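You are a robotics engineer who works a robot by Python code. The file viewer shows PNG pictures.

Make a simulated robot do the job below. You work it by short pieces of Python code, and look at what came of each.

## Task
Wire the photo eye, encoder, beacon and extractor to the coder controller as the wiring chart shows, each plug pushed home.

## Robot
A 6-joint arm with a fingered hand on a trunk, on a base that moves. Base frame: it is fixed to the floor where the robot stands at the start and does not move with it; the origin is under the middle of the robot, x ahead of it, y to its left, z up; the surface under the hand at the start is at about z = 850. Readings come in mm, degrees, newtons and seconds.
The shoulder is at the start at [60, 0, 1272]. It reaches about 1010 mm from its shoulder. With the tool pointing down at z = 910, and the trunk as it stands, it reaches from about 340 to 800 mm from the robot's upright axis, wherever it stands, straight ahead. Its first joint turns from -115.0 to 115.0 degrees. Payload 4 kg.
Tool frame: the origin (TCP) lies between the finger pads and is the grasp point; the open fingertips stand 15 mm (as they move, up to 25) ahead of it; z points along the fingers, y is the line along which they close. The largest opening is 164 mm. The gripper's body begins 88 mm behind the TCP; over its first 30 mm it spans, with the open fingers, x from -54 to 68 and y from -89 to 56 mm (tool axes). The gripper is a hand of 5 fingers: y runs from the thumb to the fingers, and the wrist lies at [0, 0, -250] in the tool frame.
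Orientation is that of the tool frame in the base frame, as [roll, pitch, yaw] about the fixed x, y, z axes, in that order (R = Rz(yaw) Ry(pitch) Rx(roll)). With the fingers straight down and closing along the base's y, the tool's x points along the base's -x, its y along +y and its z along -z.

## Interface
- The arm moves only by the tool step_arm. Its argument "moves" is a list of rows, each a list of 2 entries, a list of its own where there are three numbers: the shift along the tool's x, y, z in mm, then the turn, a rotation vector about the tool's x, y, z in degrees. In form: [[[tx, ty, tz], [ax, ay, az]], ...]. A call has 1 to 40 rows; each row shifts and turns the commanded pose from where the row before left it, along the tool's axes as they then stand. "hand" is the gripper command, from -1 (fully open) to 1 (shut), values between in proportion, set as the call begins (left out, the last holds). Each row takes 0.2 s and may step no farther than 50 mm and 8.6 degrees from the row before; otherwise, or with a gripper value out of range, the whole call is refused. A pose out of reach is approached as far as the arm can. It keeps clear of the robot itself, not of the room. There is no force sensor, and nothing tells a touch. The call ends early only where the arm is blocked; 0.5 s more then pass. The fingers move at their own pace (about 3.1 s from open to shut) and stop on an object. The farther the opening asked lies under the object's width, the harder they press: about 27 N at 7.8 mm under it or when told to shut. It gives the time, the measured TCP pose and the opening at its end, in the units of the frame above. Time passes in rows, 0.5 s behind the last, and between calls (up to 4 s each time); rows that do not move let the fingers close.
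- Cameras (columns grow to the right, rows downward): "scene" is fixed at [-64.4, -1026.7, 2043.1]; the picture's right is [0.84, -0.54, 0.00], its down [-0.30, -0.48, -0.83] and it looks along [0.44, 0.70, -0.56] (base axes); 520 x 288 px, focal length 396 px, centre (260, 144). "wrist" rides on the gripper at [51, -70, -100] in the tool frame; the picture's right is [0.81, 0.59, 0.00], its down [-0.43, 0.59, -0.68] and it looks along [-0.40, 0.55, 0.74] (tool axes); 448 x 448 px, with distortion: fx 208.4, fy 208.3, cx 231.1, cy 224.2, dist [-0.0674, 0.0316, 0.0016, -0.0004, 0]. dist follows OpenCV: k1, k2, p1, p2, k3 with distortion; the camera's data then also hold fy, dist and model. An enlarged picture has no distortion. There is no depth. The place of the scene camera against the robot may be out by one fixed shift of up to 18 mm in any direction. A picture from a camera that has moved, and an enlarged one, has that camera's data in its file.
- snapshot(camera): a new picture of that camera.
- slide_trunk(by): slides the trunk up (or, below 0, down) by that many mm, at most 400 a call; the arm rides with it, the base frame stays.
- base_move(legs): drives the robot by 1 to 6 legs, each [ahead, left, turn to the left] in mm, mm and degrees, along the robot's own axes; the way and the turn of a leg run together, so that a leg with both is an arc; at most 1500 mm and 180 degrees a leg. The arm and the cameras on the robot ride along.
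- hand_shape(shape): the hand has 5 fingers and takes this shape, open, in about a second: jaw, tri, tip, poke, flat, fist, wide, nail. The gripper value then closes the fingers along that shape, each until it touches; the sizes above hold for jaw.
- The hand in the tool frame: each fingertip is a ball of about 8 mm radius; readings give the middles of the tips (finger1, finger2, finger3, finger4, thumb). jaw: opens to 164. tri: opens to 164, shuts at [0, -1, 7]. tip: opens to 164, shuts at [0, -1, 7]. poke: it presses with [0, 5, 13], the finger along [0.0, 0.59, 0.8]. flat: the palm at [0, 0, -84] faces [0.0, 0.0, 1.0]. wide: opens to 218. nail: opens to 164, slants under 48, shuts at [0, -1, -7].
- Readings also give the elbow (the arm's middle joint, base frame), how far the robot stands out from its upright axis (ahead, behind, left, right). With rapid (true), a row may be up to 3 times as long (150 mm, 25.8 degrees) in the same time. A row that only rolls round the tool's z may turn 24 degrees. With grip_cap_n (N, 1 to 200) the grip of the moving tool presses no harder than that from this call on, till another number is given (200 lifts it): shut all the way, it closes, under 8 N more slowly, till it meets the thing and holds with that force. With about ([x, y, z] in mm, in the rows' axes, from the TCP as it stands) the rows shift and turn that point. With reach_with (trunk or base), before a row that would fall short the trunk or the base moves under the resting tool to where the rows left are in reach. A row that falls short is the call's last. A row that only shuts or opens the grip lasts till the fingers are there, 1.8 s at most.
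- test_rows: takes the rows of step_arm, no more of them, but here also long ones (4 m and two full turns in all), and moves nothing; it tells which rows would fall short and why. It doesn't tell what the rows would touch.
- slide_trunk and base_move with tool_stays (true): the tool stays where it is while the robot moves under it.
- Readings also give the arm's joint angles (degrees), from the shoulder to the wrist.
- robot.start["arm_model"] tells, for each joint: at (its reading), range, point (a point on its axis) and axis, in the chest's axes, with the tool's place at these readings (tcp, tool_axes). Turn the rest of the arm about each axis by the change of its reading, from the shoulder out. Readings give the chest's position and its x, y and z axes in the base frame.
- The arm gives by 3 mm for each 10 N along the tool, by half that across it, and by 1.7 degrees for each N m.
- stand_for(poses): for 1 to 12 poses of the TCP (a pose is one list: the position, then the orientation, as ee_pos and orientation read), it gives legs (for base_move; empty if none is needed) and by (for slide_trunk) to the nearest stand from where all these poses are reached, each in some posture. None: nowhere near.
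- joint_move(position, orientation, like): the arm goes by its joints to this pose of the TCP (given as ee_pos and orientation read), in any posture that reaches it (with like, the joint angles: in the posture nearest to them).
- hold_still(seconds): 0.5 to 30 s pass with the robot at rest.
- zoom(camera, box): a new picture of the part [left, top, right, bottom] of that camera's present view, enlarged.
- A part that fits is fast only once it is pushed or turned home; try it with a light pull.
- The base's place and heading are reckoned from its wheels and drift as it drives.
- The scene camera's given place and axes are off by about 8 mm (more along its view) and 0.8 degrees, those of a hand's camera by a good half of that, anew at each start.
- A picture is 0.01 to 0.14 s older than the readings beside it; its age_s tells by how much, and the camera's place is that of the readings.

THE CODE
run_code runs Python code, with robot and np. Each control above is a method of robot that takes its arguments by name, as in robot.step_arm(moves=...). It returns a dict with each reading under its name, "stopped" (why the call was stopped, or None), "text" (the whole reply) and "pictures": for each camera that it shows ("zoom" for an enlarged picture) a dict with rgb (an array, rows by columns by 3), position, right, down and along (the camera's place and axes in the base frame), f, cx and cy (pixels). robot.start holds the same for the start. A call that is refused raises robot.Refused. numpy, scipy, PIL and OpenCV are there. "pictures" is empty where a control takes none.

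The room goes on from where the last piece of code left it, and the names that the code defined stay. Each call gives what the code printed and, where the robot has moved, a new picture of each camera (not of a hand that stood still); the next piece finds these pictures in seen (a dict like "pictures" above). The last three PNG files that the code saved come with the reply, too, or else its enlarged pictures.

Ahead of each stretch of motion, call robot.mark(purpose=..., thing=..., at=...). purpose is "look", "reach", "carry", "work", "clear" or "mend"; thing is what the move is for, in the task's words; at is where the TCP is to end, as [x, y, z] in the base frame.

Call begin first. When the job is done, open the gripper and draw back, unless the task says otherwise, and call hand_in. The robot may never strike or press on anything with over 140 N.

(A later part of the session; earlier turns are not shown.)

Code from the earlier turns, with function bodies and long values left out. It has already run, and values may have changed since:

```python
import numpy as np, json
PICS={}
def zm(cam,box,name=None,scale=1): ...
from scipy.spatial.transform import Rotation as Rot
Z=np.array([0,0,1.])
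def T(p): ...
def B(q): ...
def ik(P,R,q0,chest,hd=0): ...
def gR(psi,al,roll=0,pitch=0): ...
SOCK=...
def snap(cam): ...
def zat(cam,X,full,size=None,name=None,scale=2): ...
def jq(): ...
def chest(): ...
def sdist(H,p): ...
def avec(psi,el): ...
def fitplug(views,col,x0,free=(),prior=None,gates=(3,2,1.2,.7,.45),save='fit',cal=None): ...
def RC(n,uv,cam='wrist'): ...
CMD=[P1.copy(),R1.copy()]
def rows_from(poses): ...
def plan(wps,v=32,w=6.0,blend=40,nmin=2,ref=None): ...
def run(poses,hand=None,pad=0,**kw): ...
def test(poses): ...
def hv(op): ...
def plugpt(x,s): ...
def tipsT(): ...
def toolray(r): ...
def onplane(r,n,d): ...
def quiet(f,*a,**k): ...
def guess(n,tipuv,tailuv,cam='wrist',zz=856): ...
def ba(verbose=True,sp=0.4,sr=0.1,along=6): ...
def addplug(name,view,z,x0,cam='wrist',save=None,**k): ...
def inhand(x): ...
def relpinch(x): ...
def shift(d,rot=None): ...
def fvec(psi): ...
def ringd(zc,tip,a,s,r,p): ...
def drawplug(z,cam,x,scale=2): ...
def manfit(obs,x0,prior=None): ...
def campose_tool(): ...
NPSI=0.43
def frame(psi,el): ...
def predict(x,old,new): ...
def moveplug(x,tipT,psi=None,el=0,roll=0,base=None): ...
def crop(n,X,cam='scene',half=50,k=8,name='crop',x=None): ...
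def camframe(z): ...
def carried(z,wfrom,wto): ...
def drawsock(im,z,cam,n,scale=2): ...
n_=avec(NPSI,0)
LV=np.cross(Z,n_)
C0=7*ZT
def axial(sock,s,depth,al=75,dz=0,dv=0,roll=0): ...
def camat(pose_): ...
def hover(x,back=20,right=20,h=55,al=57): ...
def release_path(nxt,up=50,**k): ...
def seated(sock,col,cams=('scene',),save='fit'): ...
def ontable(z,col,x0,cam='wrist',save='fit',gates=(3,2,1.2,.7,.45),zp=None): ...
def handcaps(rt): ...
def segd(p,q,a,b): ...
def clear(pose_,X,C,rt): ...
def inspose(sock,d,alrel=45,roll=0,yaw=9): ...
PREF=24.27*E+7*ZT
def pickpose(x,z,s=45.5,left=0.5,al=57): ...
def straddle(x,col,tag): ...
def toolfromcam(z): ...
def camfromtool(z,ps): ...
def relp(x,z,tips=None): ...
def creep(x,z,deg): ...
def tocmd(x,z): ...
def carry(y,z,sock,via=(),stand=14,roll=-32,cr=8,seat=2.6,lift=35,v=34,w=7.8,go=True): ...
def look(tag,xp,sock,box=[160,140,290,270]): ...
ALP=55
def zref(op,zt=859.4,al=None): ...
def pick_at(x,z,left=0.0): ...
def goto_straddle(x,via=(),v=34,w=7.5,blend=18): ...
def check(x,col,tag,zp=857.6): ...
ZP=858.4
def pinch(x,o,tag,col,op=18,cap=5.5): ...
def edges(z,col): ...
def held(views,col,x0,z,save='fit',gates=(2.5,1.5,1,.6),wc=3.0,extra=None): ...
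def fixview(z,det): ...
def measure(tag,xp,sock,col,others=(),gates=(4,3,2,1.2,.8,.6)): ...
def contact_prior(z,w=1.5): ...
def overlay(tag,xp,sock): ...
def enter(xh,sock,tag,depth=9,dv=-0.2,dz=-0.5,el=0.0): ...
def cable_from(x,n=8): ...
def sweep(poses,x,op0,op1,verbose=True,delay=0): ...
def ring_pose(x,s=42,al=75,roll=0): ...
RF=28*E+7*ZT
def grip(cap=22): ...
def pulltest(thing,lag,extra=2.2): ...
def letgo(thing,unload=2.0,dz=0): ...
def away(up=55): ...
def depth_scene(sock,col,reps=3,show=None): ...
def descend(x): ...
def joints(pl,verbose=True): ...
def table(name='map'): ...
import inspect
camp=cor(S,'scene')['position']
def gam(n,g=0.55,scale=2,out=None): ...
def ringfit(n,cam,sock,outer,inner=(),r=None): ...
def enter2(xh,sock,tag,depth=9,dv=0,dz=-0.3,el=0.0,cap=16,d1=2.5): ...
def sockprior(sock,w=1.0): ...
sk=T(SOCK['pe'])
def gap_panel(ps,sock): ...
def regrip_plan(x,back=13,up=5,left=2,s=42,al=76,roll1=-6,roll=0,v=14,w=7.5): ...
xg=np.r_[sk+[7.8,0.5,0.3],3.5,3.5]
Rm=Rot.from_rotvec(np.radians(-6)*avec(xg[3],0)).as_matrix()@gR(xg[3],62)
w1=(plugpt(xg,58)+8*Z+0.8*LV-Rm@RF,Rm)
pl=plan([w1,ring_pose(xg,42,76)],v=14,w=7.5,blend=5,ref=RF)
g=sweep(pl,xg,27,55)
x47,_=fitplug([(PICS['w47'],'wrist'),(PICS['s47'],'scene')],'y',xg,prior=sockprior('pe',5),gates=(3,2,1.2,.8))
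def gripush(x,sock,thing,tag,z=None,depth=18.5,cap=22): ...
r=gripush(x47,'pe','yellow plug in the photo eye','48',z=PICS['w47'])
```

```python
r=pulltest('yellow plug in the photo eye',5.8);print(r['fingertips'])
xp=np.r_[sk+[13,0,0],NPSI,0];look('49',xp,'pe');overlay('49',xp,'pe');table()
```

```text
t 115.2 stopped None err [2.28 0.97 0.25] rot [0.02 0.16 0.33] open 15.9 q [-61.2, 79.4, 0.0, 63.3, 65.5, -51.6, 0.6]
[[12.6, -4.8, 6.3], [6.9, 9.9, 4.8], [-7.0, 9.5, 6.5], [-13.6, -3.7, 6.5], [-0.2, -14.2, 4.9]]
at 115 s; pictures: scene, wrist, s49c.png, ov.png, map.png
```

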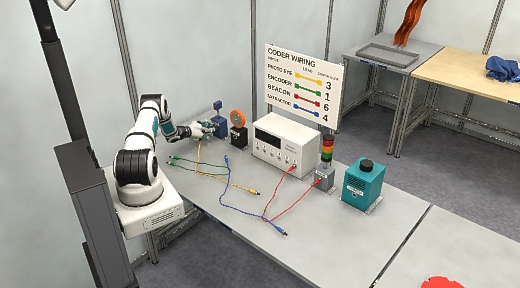

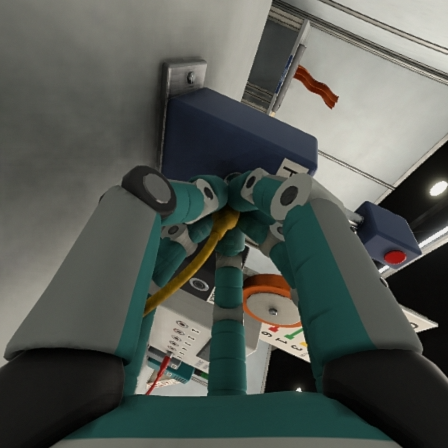

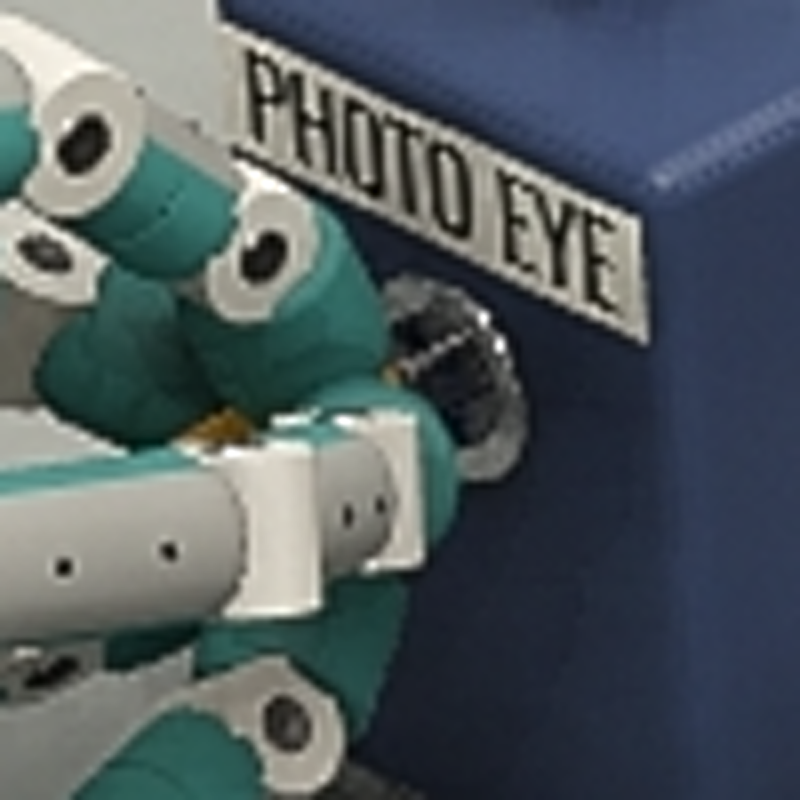

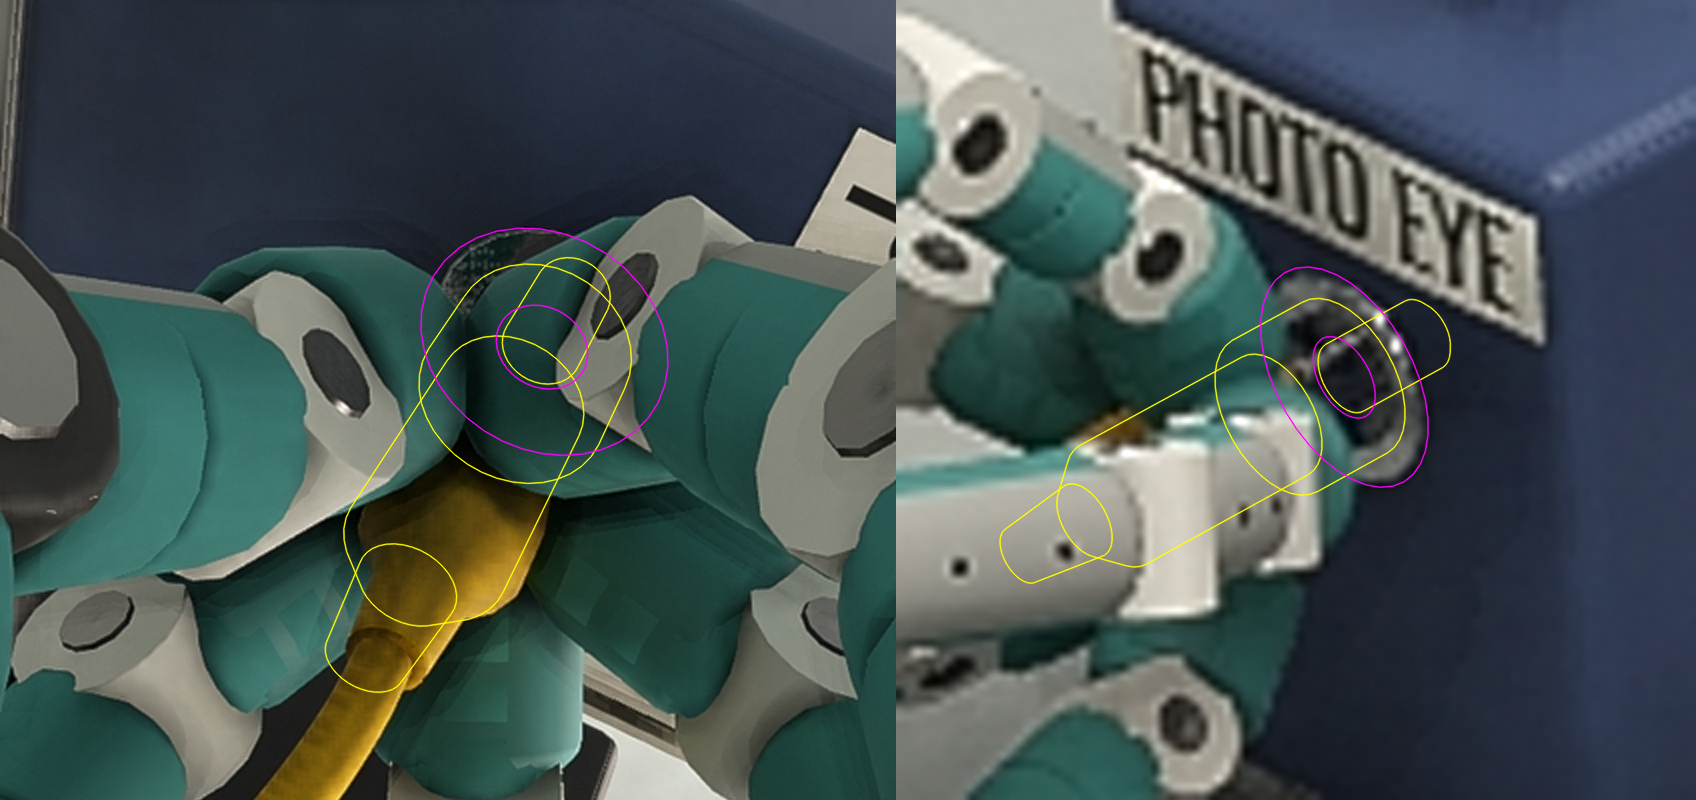

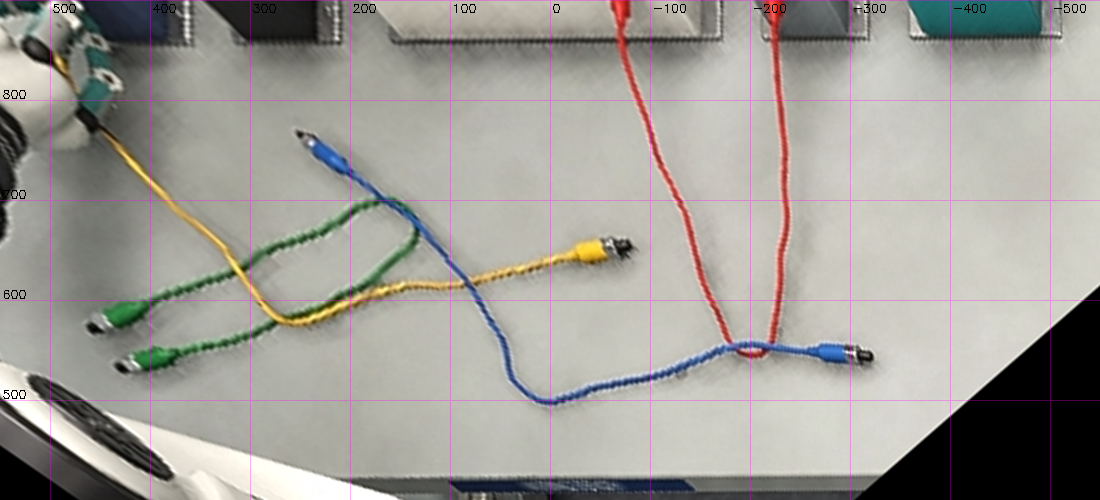

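```python
Sf=snap('scene');x0=np.array([655,-86,ZP,-82,0.2]);zs=zat('scene',plugpt(x0,30),Sf,name='sy2')
xy2=ontable(zs,'y',x0,cam='scene',gates=(6,4,3,2,1.2,.8))
old=tuple(c.copy() for c in CMD)
CMD[0]=CMD[0]+1*n_
mid=pick_at(np.array([690,200,ZP,-35,0]),985)
pl=plan(away()+[mid,pick_at(xy2,935),pick_at(xy2,905)],v=42,w=7.5,blend=20);print(len(pl));joints(pl);sweep(pl[:6],np.r_[sk+[13,0,0],NPSI,0],54,54)
CMD[0],CMD[1]=old;test(pl)
```

```text
plug [652.36 -82.76 858.4  -78.7    0.16] {} n [(115, 46)] med 0.21
17
[[-62 -63 -63 -63 -63 -63 -63 -62 -60 -57 -54 -50 -46 -42 -38 -36 -36]
 [ 78  74  68  63  59  55  51  47  46  46  47  48  49  50  52  55  57]
 [ 66  71  78  84  90  95 100 104 107 108 108 108 107 106 104 103 102]
 [ 66  66  68  74  80  86  91  97 101 103 105 107 109 111 112 112 112]
 [-53 -53 -54 -55 -55 -56 -55 -55 -56 -57 -58 -59 -60 -61 -61 -61 -61]
 [  2   2   2   3   3   3   3   2   3   4   6   7   8   9   9  10  11]
 [  0   0   0   0   0   0   0   0   0   0   0   0   0   0   0   0   0]]
[[ 13  13   8   9  15  26  35  48  64  82 100 118]
 [ 15  15   8   8  13  24  28  39  52  66  82  98]
 [ 18  23  29  34  42  50  60  71  81  92 102 112]
 [ 28  32  43  55  68  82  86  91  94  97 101 104]]
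every row is in reach
fingertips at the last pose, as now bent (base frame): [[645.0, 141.0, 928.0], [636.0, 131.0, 936.0], [624.0, 129.0, 929.0], [623.0, 138.0, 917.0], [637.0, 147.0, 916.0]]
at 115 s; pictures: scene, wrist, sy2.png, fit.png
```

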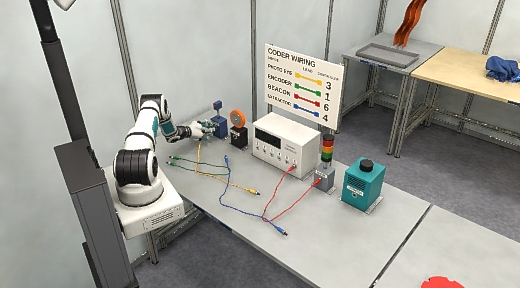

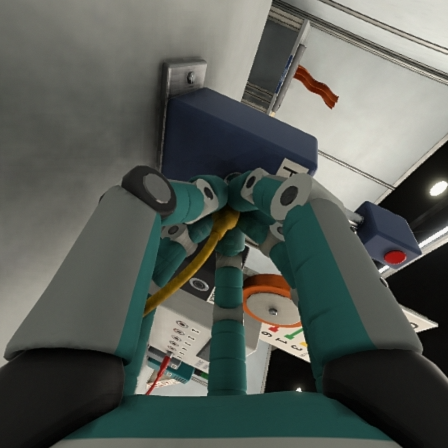

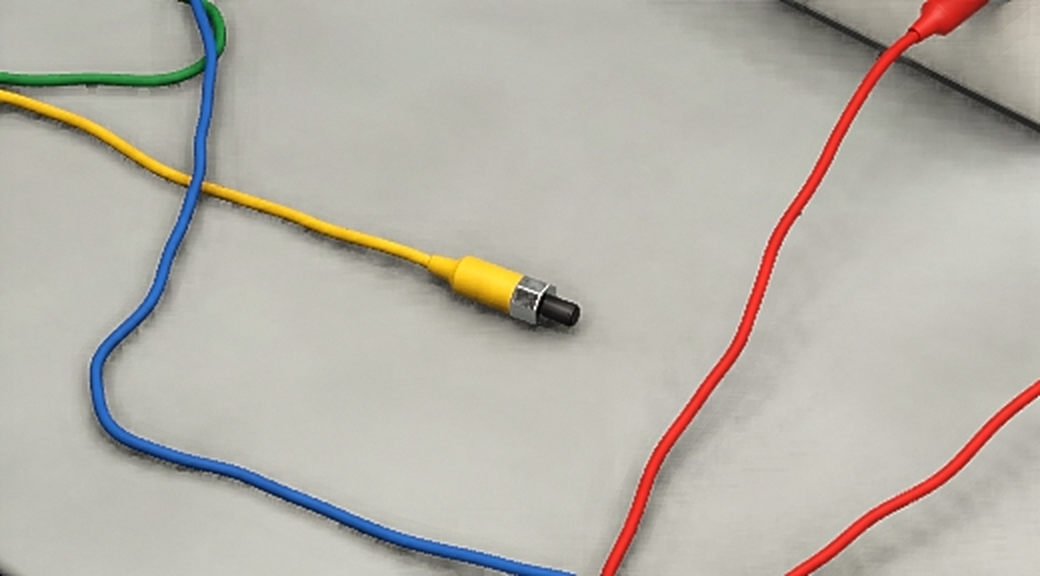

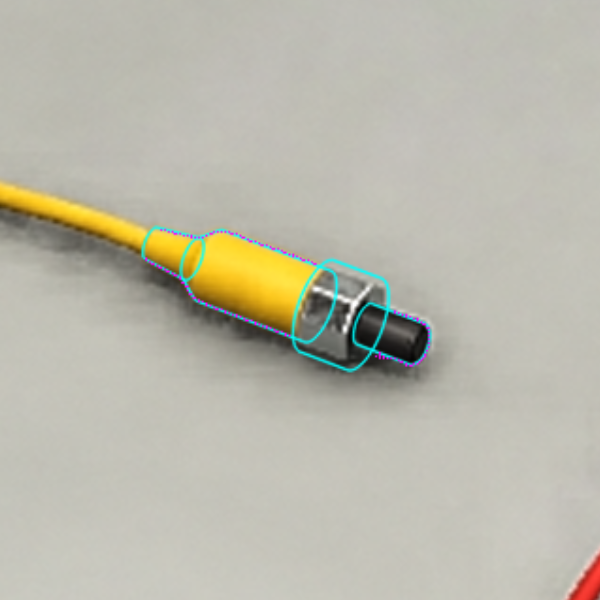

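```python
r=letgo('yellow plug in the photo eye',unload=1.5);print(r['fingertips'])
if r['opening']<45: r=run([tuple(CMD)]);print(r['fingertips'])
robot.mark(purpose='reach',thing='yellow lead, second plug',at=pick_at(xy2,zref(43))[0].tolist())
pl=plan(away()+[mid,pick_at(xy2,935),pick_at(xy2,905)],v=42,w=7.5,blend=20)
r=run(pl,hand=hv(50))
depth_scene('pe','y')
zw=zm('wrist',[150,120,290,260],'w50',2);xw=ontable(camfromtool(zw,CMD),'y',xy2);print(xw-xy2)
```

```text
t 116.3 stopped None err [ 0.43 -0.42  0.35] rot [-0.08  0.15  0.13] open 54.4 q [-61.1, 79.2, 0.0, 63.7, 65.6, -51.6, 0.7]
[[34.7, -11.5, 7.6], [20.9, 29.0, 5.7], [-20.5, 29.4, 6.3], [-34.7, -11.0, 7.0], [0.5, -35.9, 6.5]]
t 120.7 stopped None err [1.27 0.17 0.  ] rot [-0.07  0.08  0.13] open 49.0 q [-36.4, 56.5, 0.0, 101.7, 112.1, -60.9, 11.1]
pe depth,yaw,pitch [15.83  1.37  0.62] sd [0.11 0.46 0.42]
plug [651.36 -81.68 858.39 -78.74  -0.52] {} n [(86, 22)] med 0.31
[-1.    1.08 -0.02 -0.04 -0.67]
at 121 s; pictures: scene, wrist, crop.png, w50.png, fit.png
```

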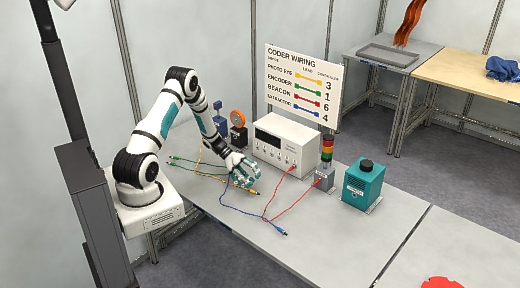

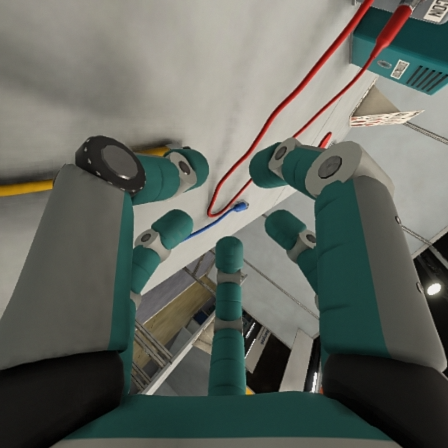

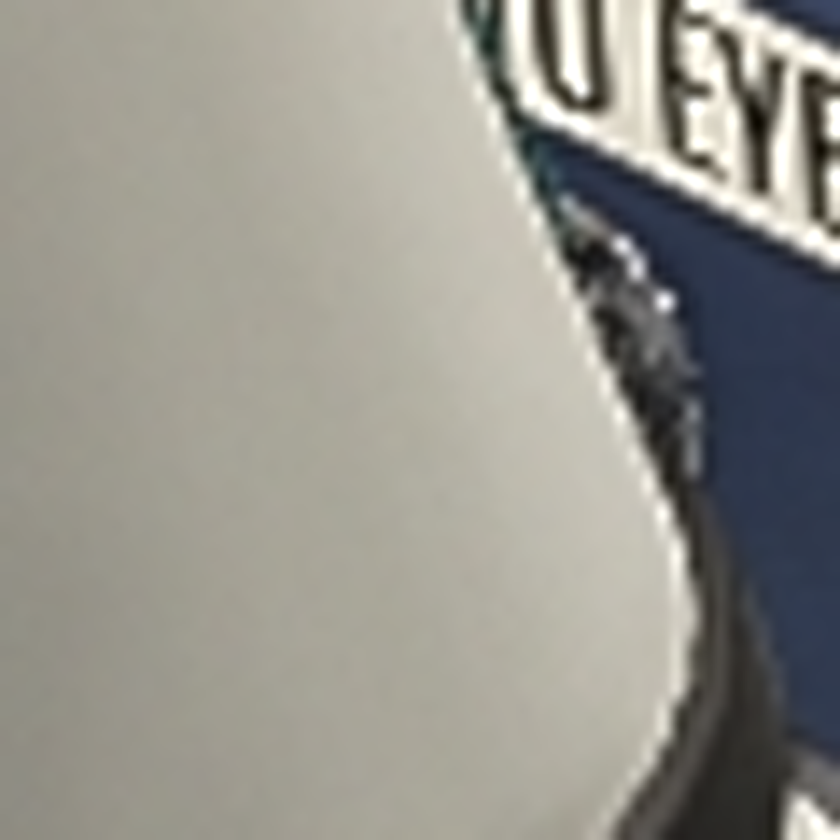

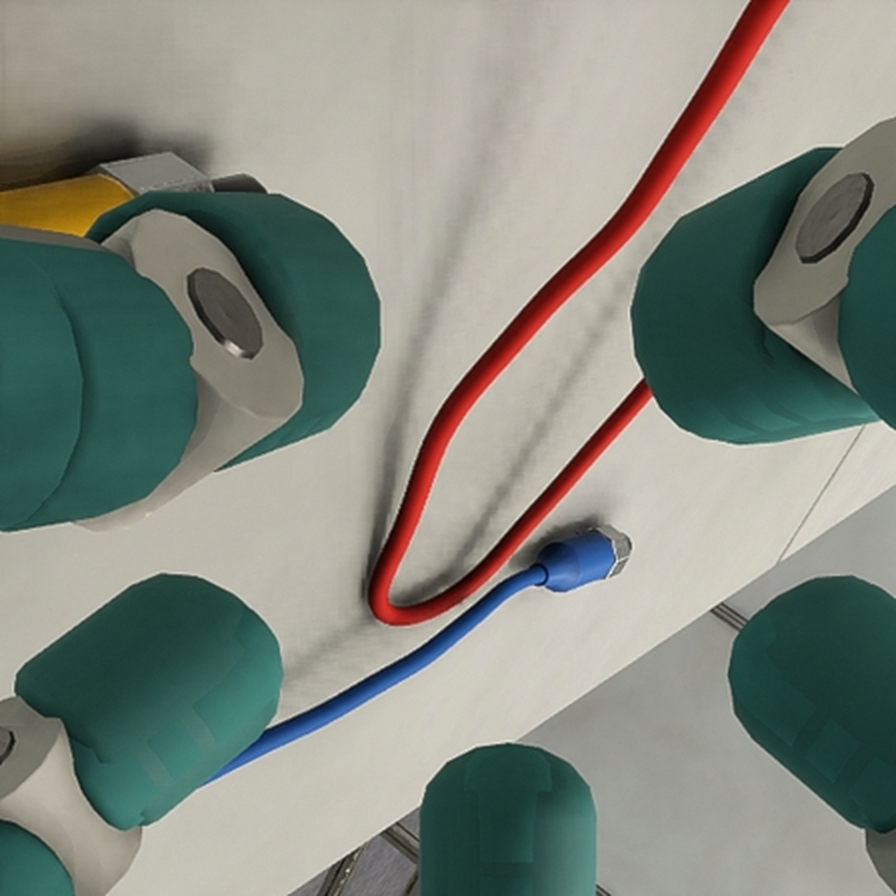

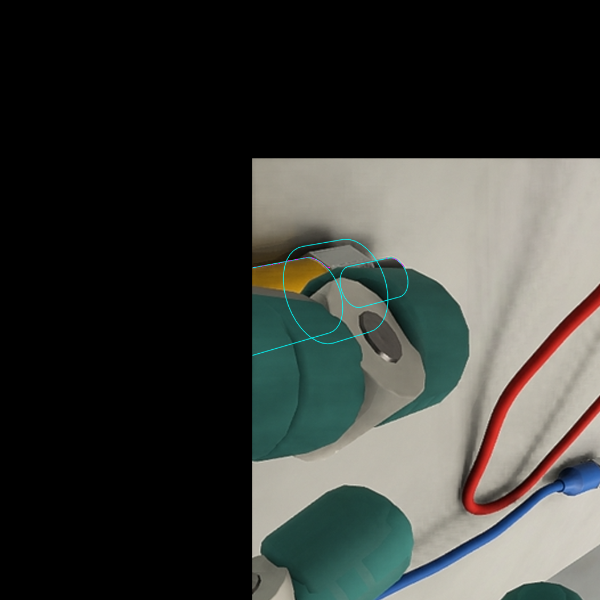

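```python
xw[4]=0.2
descend(xw);y,o=check(xw,'y','51',zp=858.4)
```

```text
t 122.1 stopped None err [ 1.3  -0.22 -0.46] rot [-0.16  0.07  0.12] open 43.7 q [-36.7, 62.9, 0.0, 97.8, 111.0, -60.1, 13.9]
[[27.7, -9.3, 6.1], [17.0, 23.7, 5.8], [-16.4, 23.1, 5.9], [-27.4, -8.5, 6.2], [-0.4, -28.0, 6.0]]
plug [651.86 -80.03 859.49 -79.29  -0.72] {} n [(384, 68)] med 0.57
f1(29.9,26.8,28.5) f2(18.4,-1.2,45.5) f3(29.4,-27.9,28.8) f4(47.3,-18.4,2.2) th(47.7,14.9,2.4)
off: left 1.8, s 47.5
at 122 s; pictures: scene, wrist, w51.png, fit.png
```

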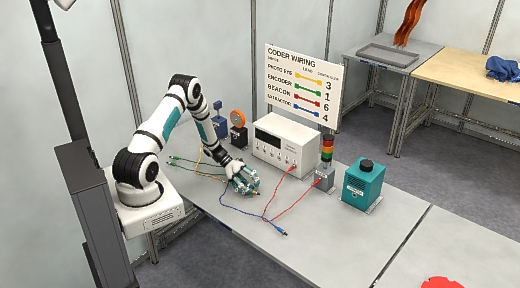

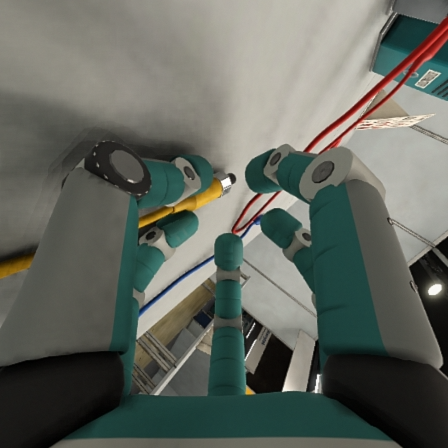

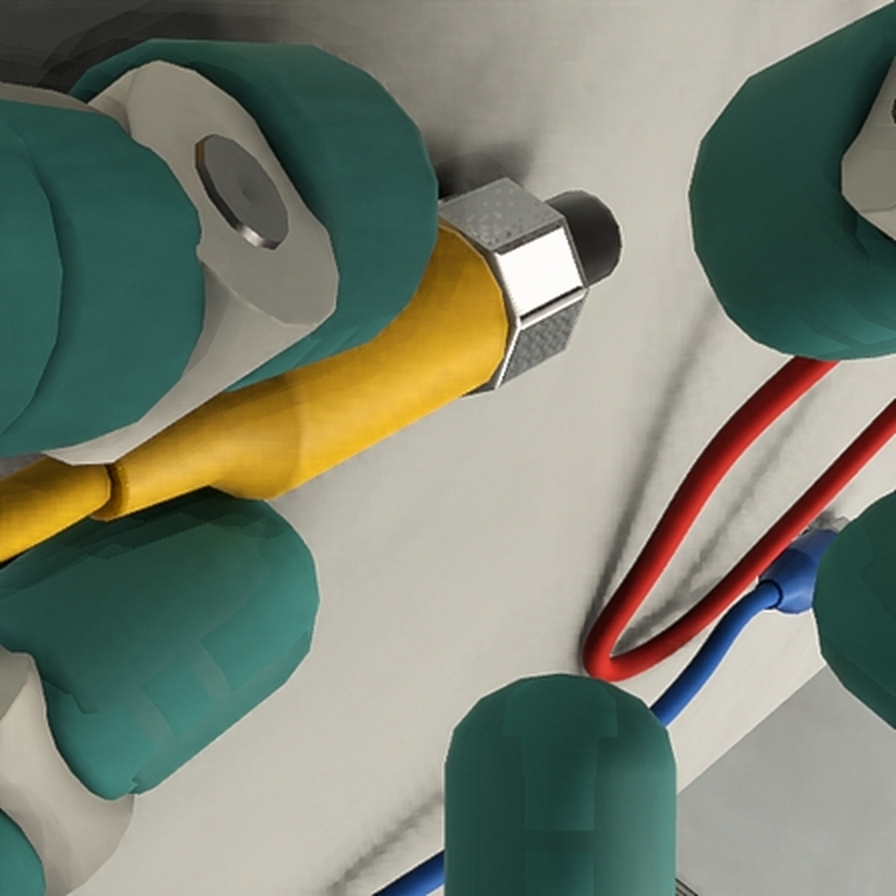

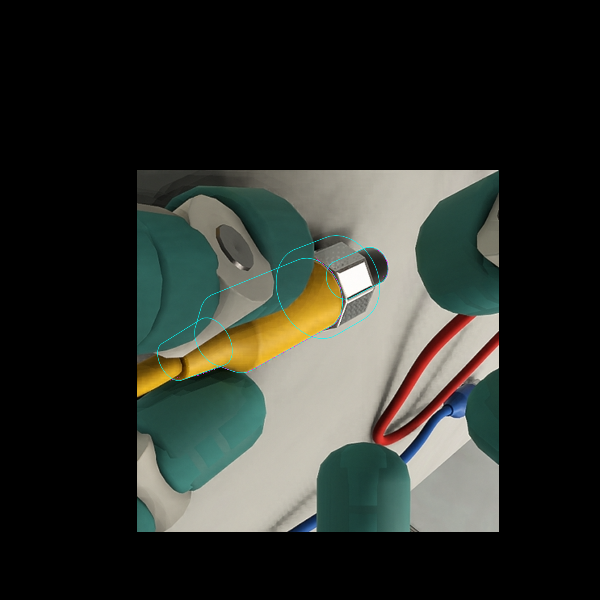

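```python
z=pinch(y,o,'52','y'); y2=held([(z,'wrist')],'y',y+[0,0,12,2,2],z)
```

```text
t 123.0 stopped None err [ 1.29  0.41 -0.45] rot [-0.08  0.18  0.17] open 34.6 q [-36.8, 63.7, 0.0, 96.9, 111.1, -60.1, 13.8]
[[18.3, -6.2, 4.3], [11.5, 14.6, 3.9], [-11.1, 14.9, 3.6], [-22.0, -5.3, 5.3], [0.5, -22.9, 5.3]]
t 124.7 stopped None err [-1.48 -0.86  1.05] rot [-0.07  0.08  0.27] open 32.0 q [-36.8, 61.8, 0.0, 98.5, 111.3, -60.2, 13.5]
[[19.4, -5.5, 3.9], [12.2, 15.9, 3.8], [-11.0, 14.8, 4.9], [-22.9, -5.6, 6.3], [0.2, -23.9, 6.1]]
plug [648.99 -78.73 871.93 -85.54  -1.84] {} n [(337, 0)] med 0.96
f1(34.8,17.0,22.7) f2(25.5,-0.3,33.8) f3(30.4,-19.3,21.2) f4(42.2,-18.5,0.8) th(46.6,10.7,-0.4)
at 125 s; pictures: scene, wrist, w52.png, fit.png
```

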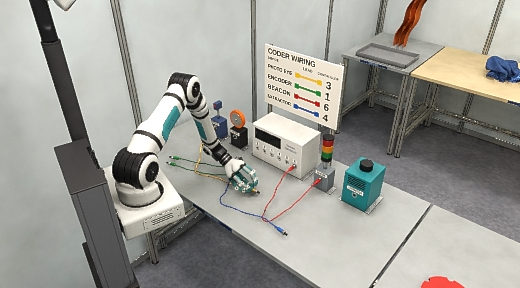

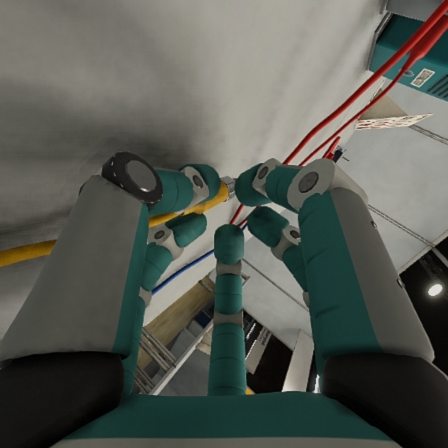

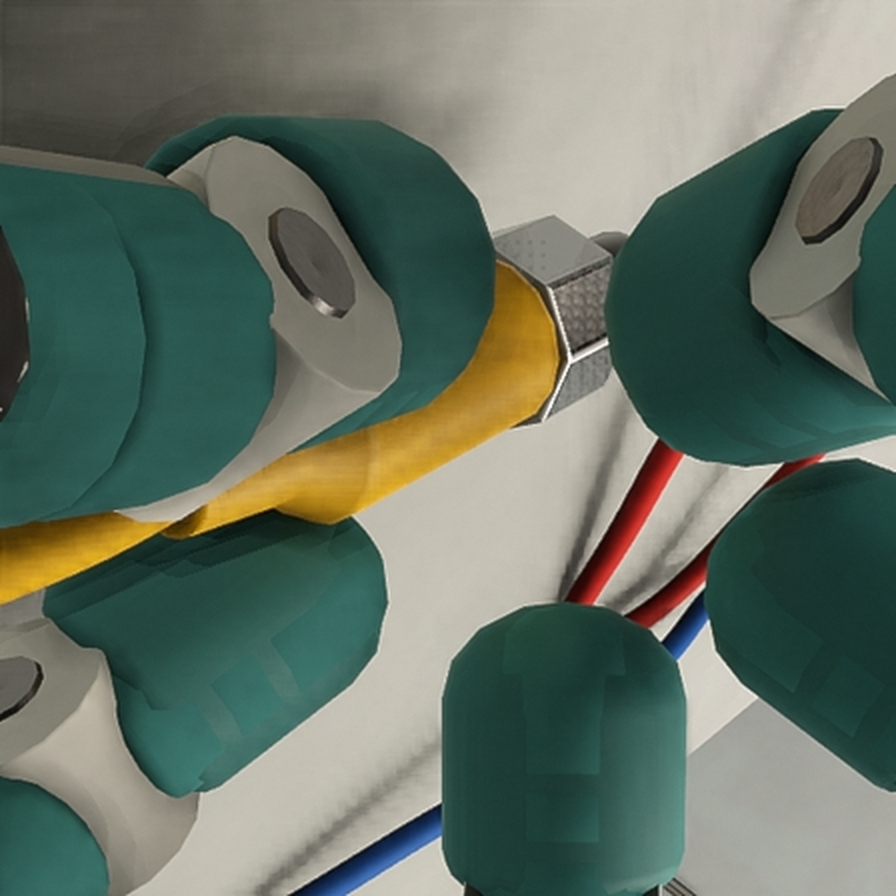

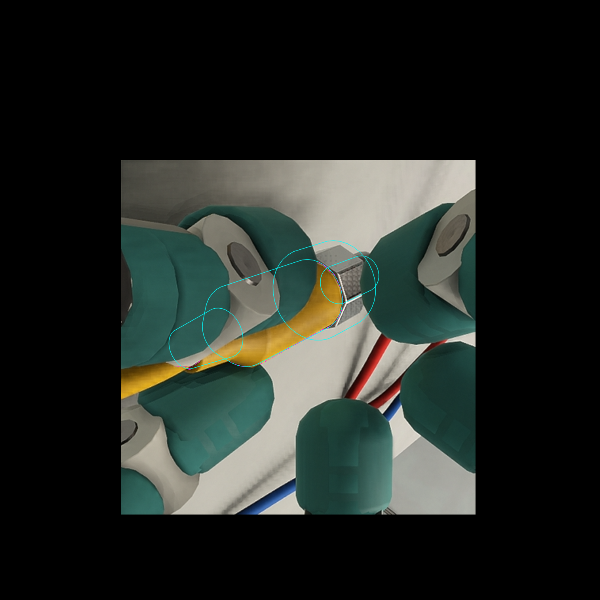

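```python
S=snap('scene');zat('scene',plugpt(y2,20),S,name='s52');crop('s52',plugpt(y2,20),name='s52c')
PICS['w52f']=fixview(PICS['w52'],{})
obs=[('w52f','wrist',dict(body=[(510,428),(470,450),(420,478),(370,507),(345,521),(497,262)],front=[(520,274),(542,300),(556,335),(559,370),(545,405)],tail=[(192,537),(235,522),(270,510)],rear=[(205,513),(198,528)],pin=[(600,234),(620,233)]))]
y2=manfit(obs,y+[0,0,12,0,2],prior=contact_prior(PICS['w52f'],3));relp(y2,PICS['w52f']);overlay('52',y2,'s3')
```

```text
view fix [ 0.47  0.03 -0.39] [0. 0. 0.] res 0
plug [649.24 -82.91 870.02 -81.97  -1.16] rms 0.74 sd [0.21 0.53 0.21 0.36 0.3 ]
f1(37.5,19.9,24.5) f2(29.3,2.0,35.5) f3(35.4,-16.6,23.0) f4(47.5,-15.0,2.7) th(50.0,14.3,1.6)
at 125 s; pictures: s52.png, s52c.png, ov.png
```

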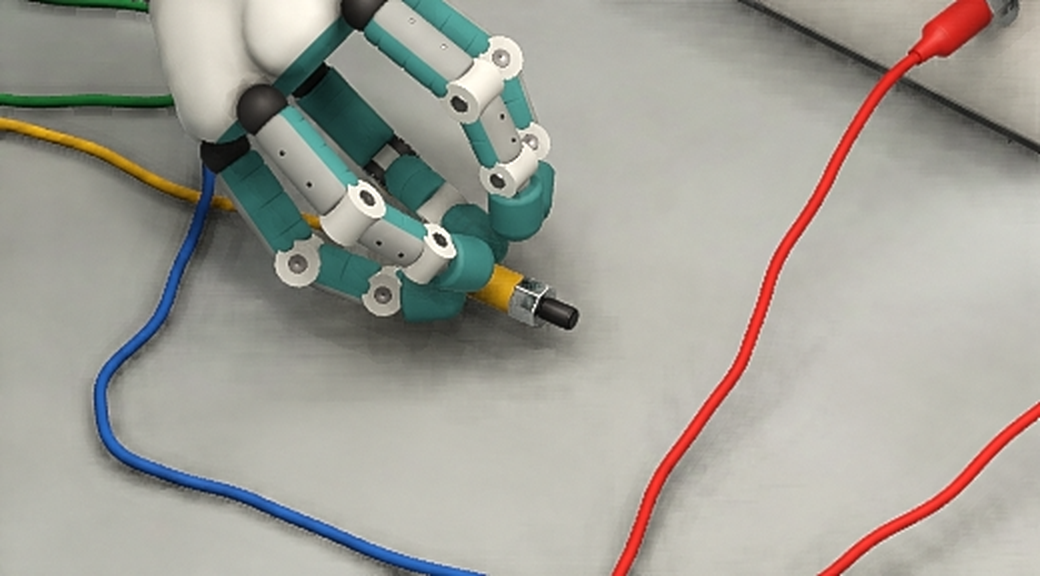

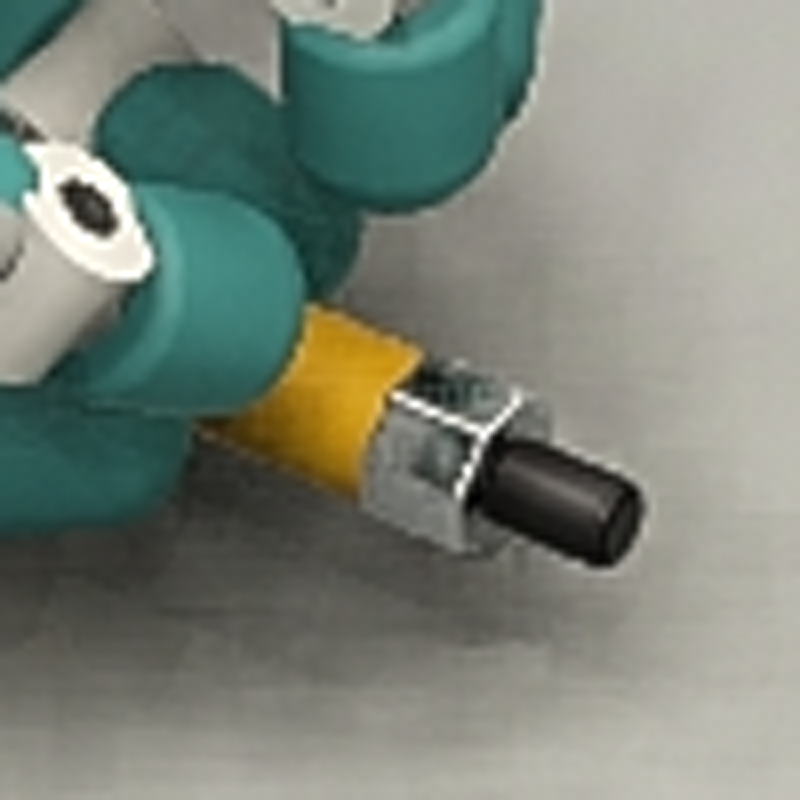

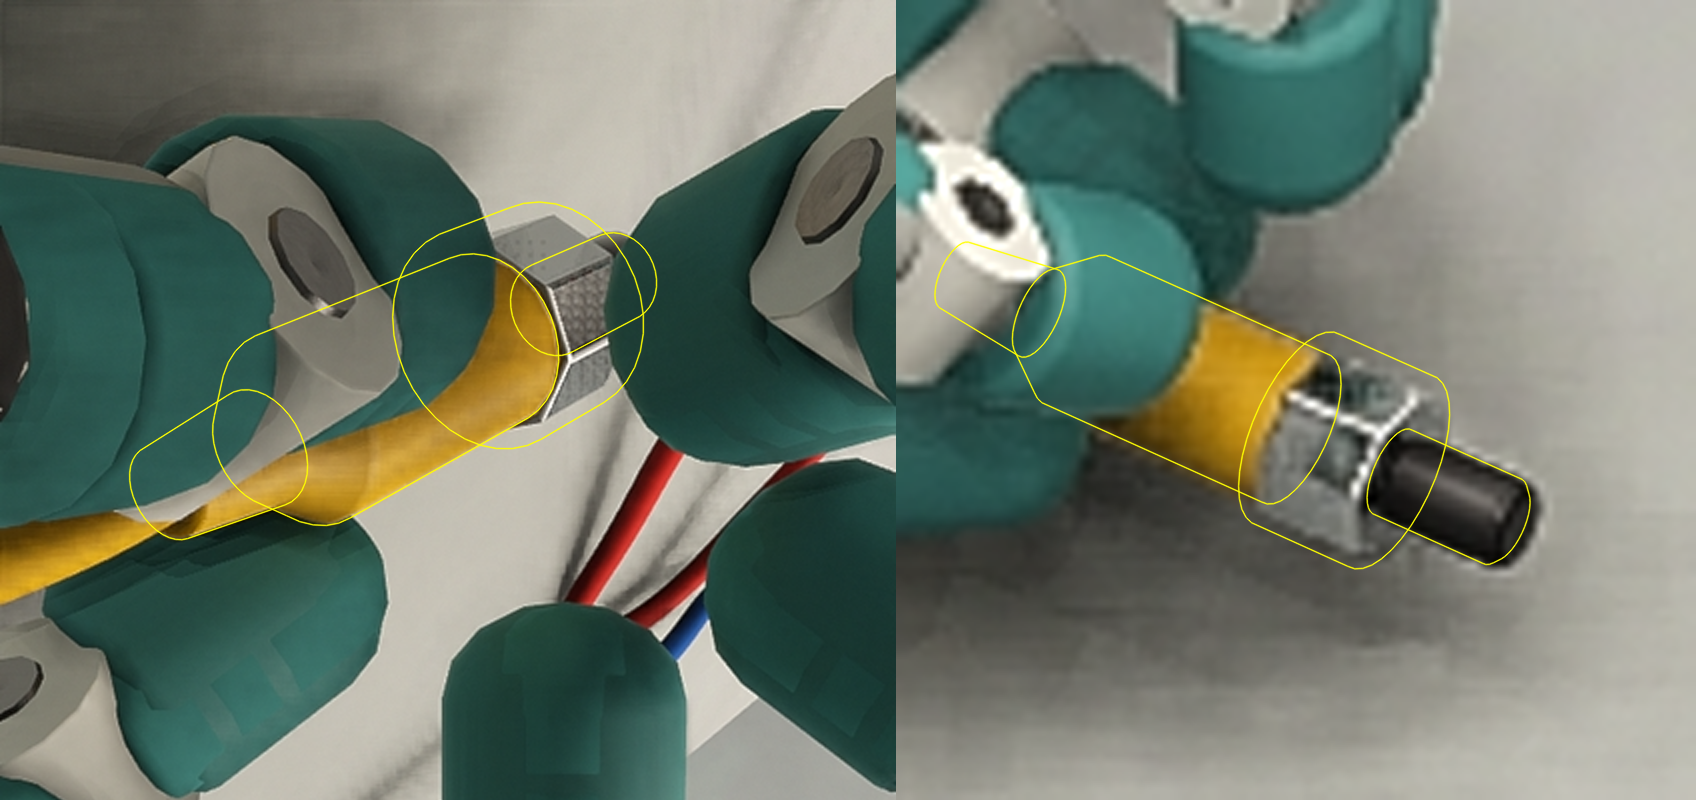

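```python
def rolls(y,z,sock,cr=6):
    xh=tocmd(creep(y,z,cr),z);sk=T(SOCK[sock])
    for ro in (0,-10,-16,-22,-28,-34):
        P,R=moveplug(xh,sk+[-14,0,0],roll=ro);q,e=ik(P,R,np.array([-40,60,100,90,-45,-20.]),chest())
        caps=[(P+R@a,P+R@b,r_) for a,b,r_ in handcaps([21,19,19,23,23])];x=np.r_[sk+[-14,0,0],NPSI,0]
        print(ro,q.round(0),round(e,1),np.round([min(segd(plugpt(x,s),camp,a,b)-r_ for a,b,r_ in caps) for s in (0,6,13,20,30)],0))
rolls(y2,PICS['w52f'],'s3')
```

```text
0 [-19.  51. 109.  -2. -29.  37.] 0.0 [ -8. -10.  -7.  -2.   1.]
-10 [-23.  51. 108.  17. -30.  16.] 0.0 [-4. -4. -3. -0. -1.]
-16 [-25.  52. 108.  27. -32.   4.] 0.0 [ 1. -0. -1.  1. -2.]
-22 [-27.  53. 107.  36. -34.  -7.] 0.0 [ 5.  3.  2.  3. -3.]
-28 [-29.  54. 105.  43. -37. -17.] 0.0 [ 7.  5.  4.  4. -4.]
-34 [-31.  55. 104.  49. -41. -25.] 0.0 [10.  8.  7.  4. -4.]
at 125 s; pictures: none, as the robot has not moved
```

```python
robot.mark(purpose='carry',thing='yellow lead, plug for controller socket 3',at=(SOCK['s3']-50*n_+10*Z).tolist())
xp=carry(y2,PICS['w52f'],'s3',via=[([745,-35,915],-42,1,-8),([815,12,920],-6,0,-18)],seat=0,lift=20,cr=6,roll=-20)
print(xp);look('53',xp,'s3');overlay('53',xp,'s3');gam('w53')
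```

```text
14 rows
every row is in reach
fingertips at the last pose, as now bent (base frame): [[762.0, 270.0, 936.0], [775.0, 260.0, 952.0], [774.0, 237.0, 947.0], [761.0, 228.0, 928.0], [752.0, 253.0, 919.0]]
t 128.0 stopped None err [-0.09 -0.6  -0.33] rot [-0.22  0.19 -0.12] open 23.1 q [-26.3, 51.9, 0.0, 107.0, 33.7, -33.1, -4.3]
[[13.3, -5.4, 3.6], [8.6, 11.3, 4.0], [-8.9, 11.3, 3.9], [-14.4, -3.7, 4.6], [0.1, -16.1, 5.2]]
[841.76  18.14 920.19   0.43   0.  ]
at 128 s; pictures: scene, wrist, s53c.png, ov.png, w53g.png
```

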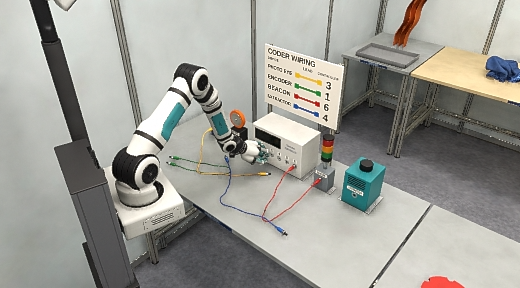

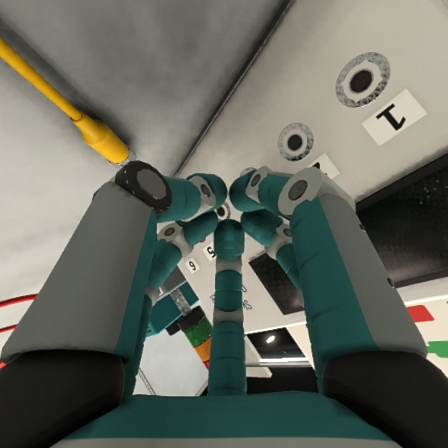

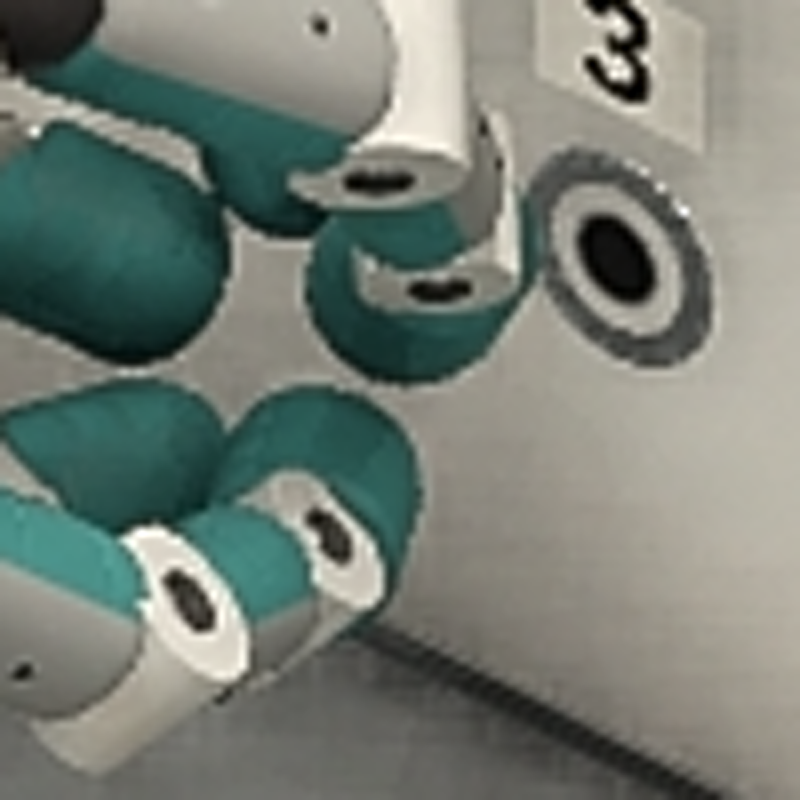

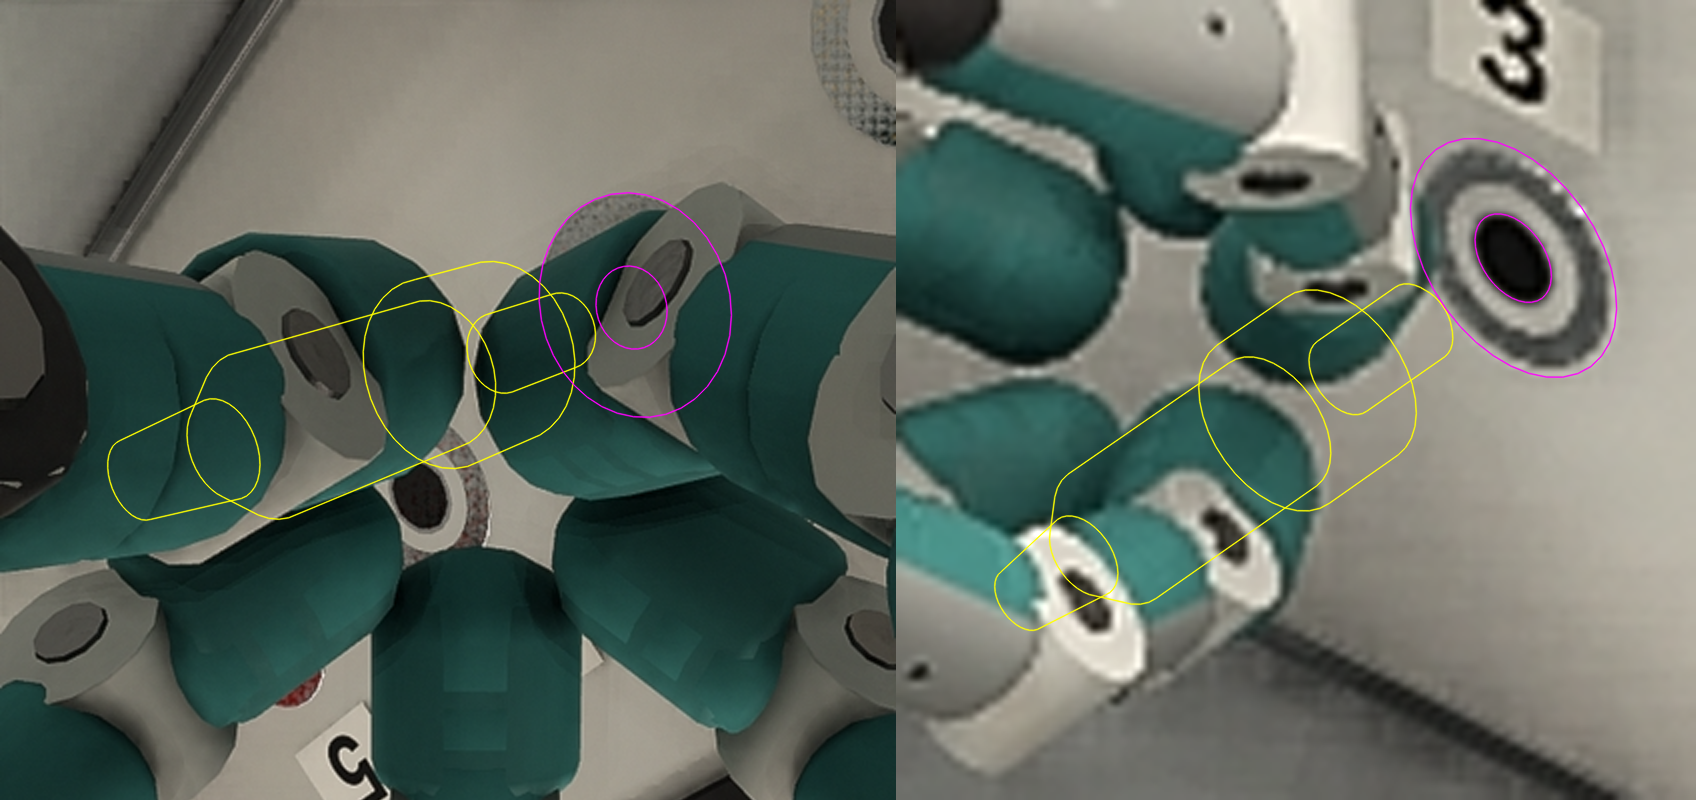

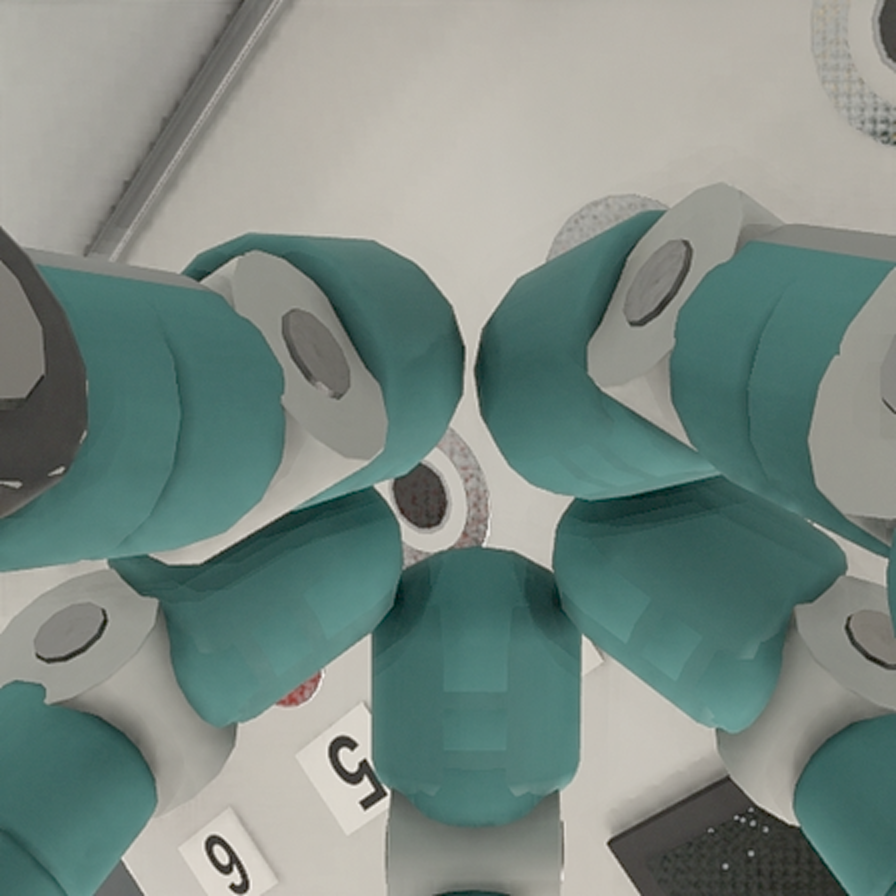

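```python
table();S=snap('scene');zat('scene',B(np.array([760,20,860.])),S,name='s54');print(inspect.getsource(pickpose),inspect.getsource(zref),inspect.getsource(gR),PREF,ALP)
```

```text
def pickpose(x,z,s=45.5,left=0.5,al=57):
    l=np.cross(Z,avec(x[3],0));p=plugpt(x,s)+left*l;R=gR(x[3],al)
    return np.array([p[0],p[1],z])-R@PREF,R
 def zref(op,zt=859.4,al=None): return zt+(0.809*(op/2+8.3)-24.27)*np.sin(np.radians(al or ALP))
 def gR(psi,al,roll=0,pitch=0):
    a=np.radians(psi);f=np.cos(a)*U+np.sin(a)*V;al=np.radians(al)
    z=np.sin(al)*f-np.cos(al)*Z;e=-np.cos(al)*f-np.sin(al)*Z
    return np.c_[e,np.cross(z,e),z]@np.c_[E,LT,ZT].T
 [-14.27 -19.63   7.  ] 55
at 128 s; pictures: map.png, s54.png
```

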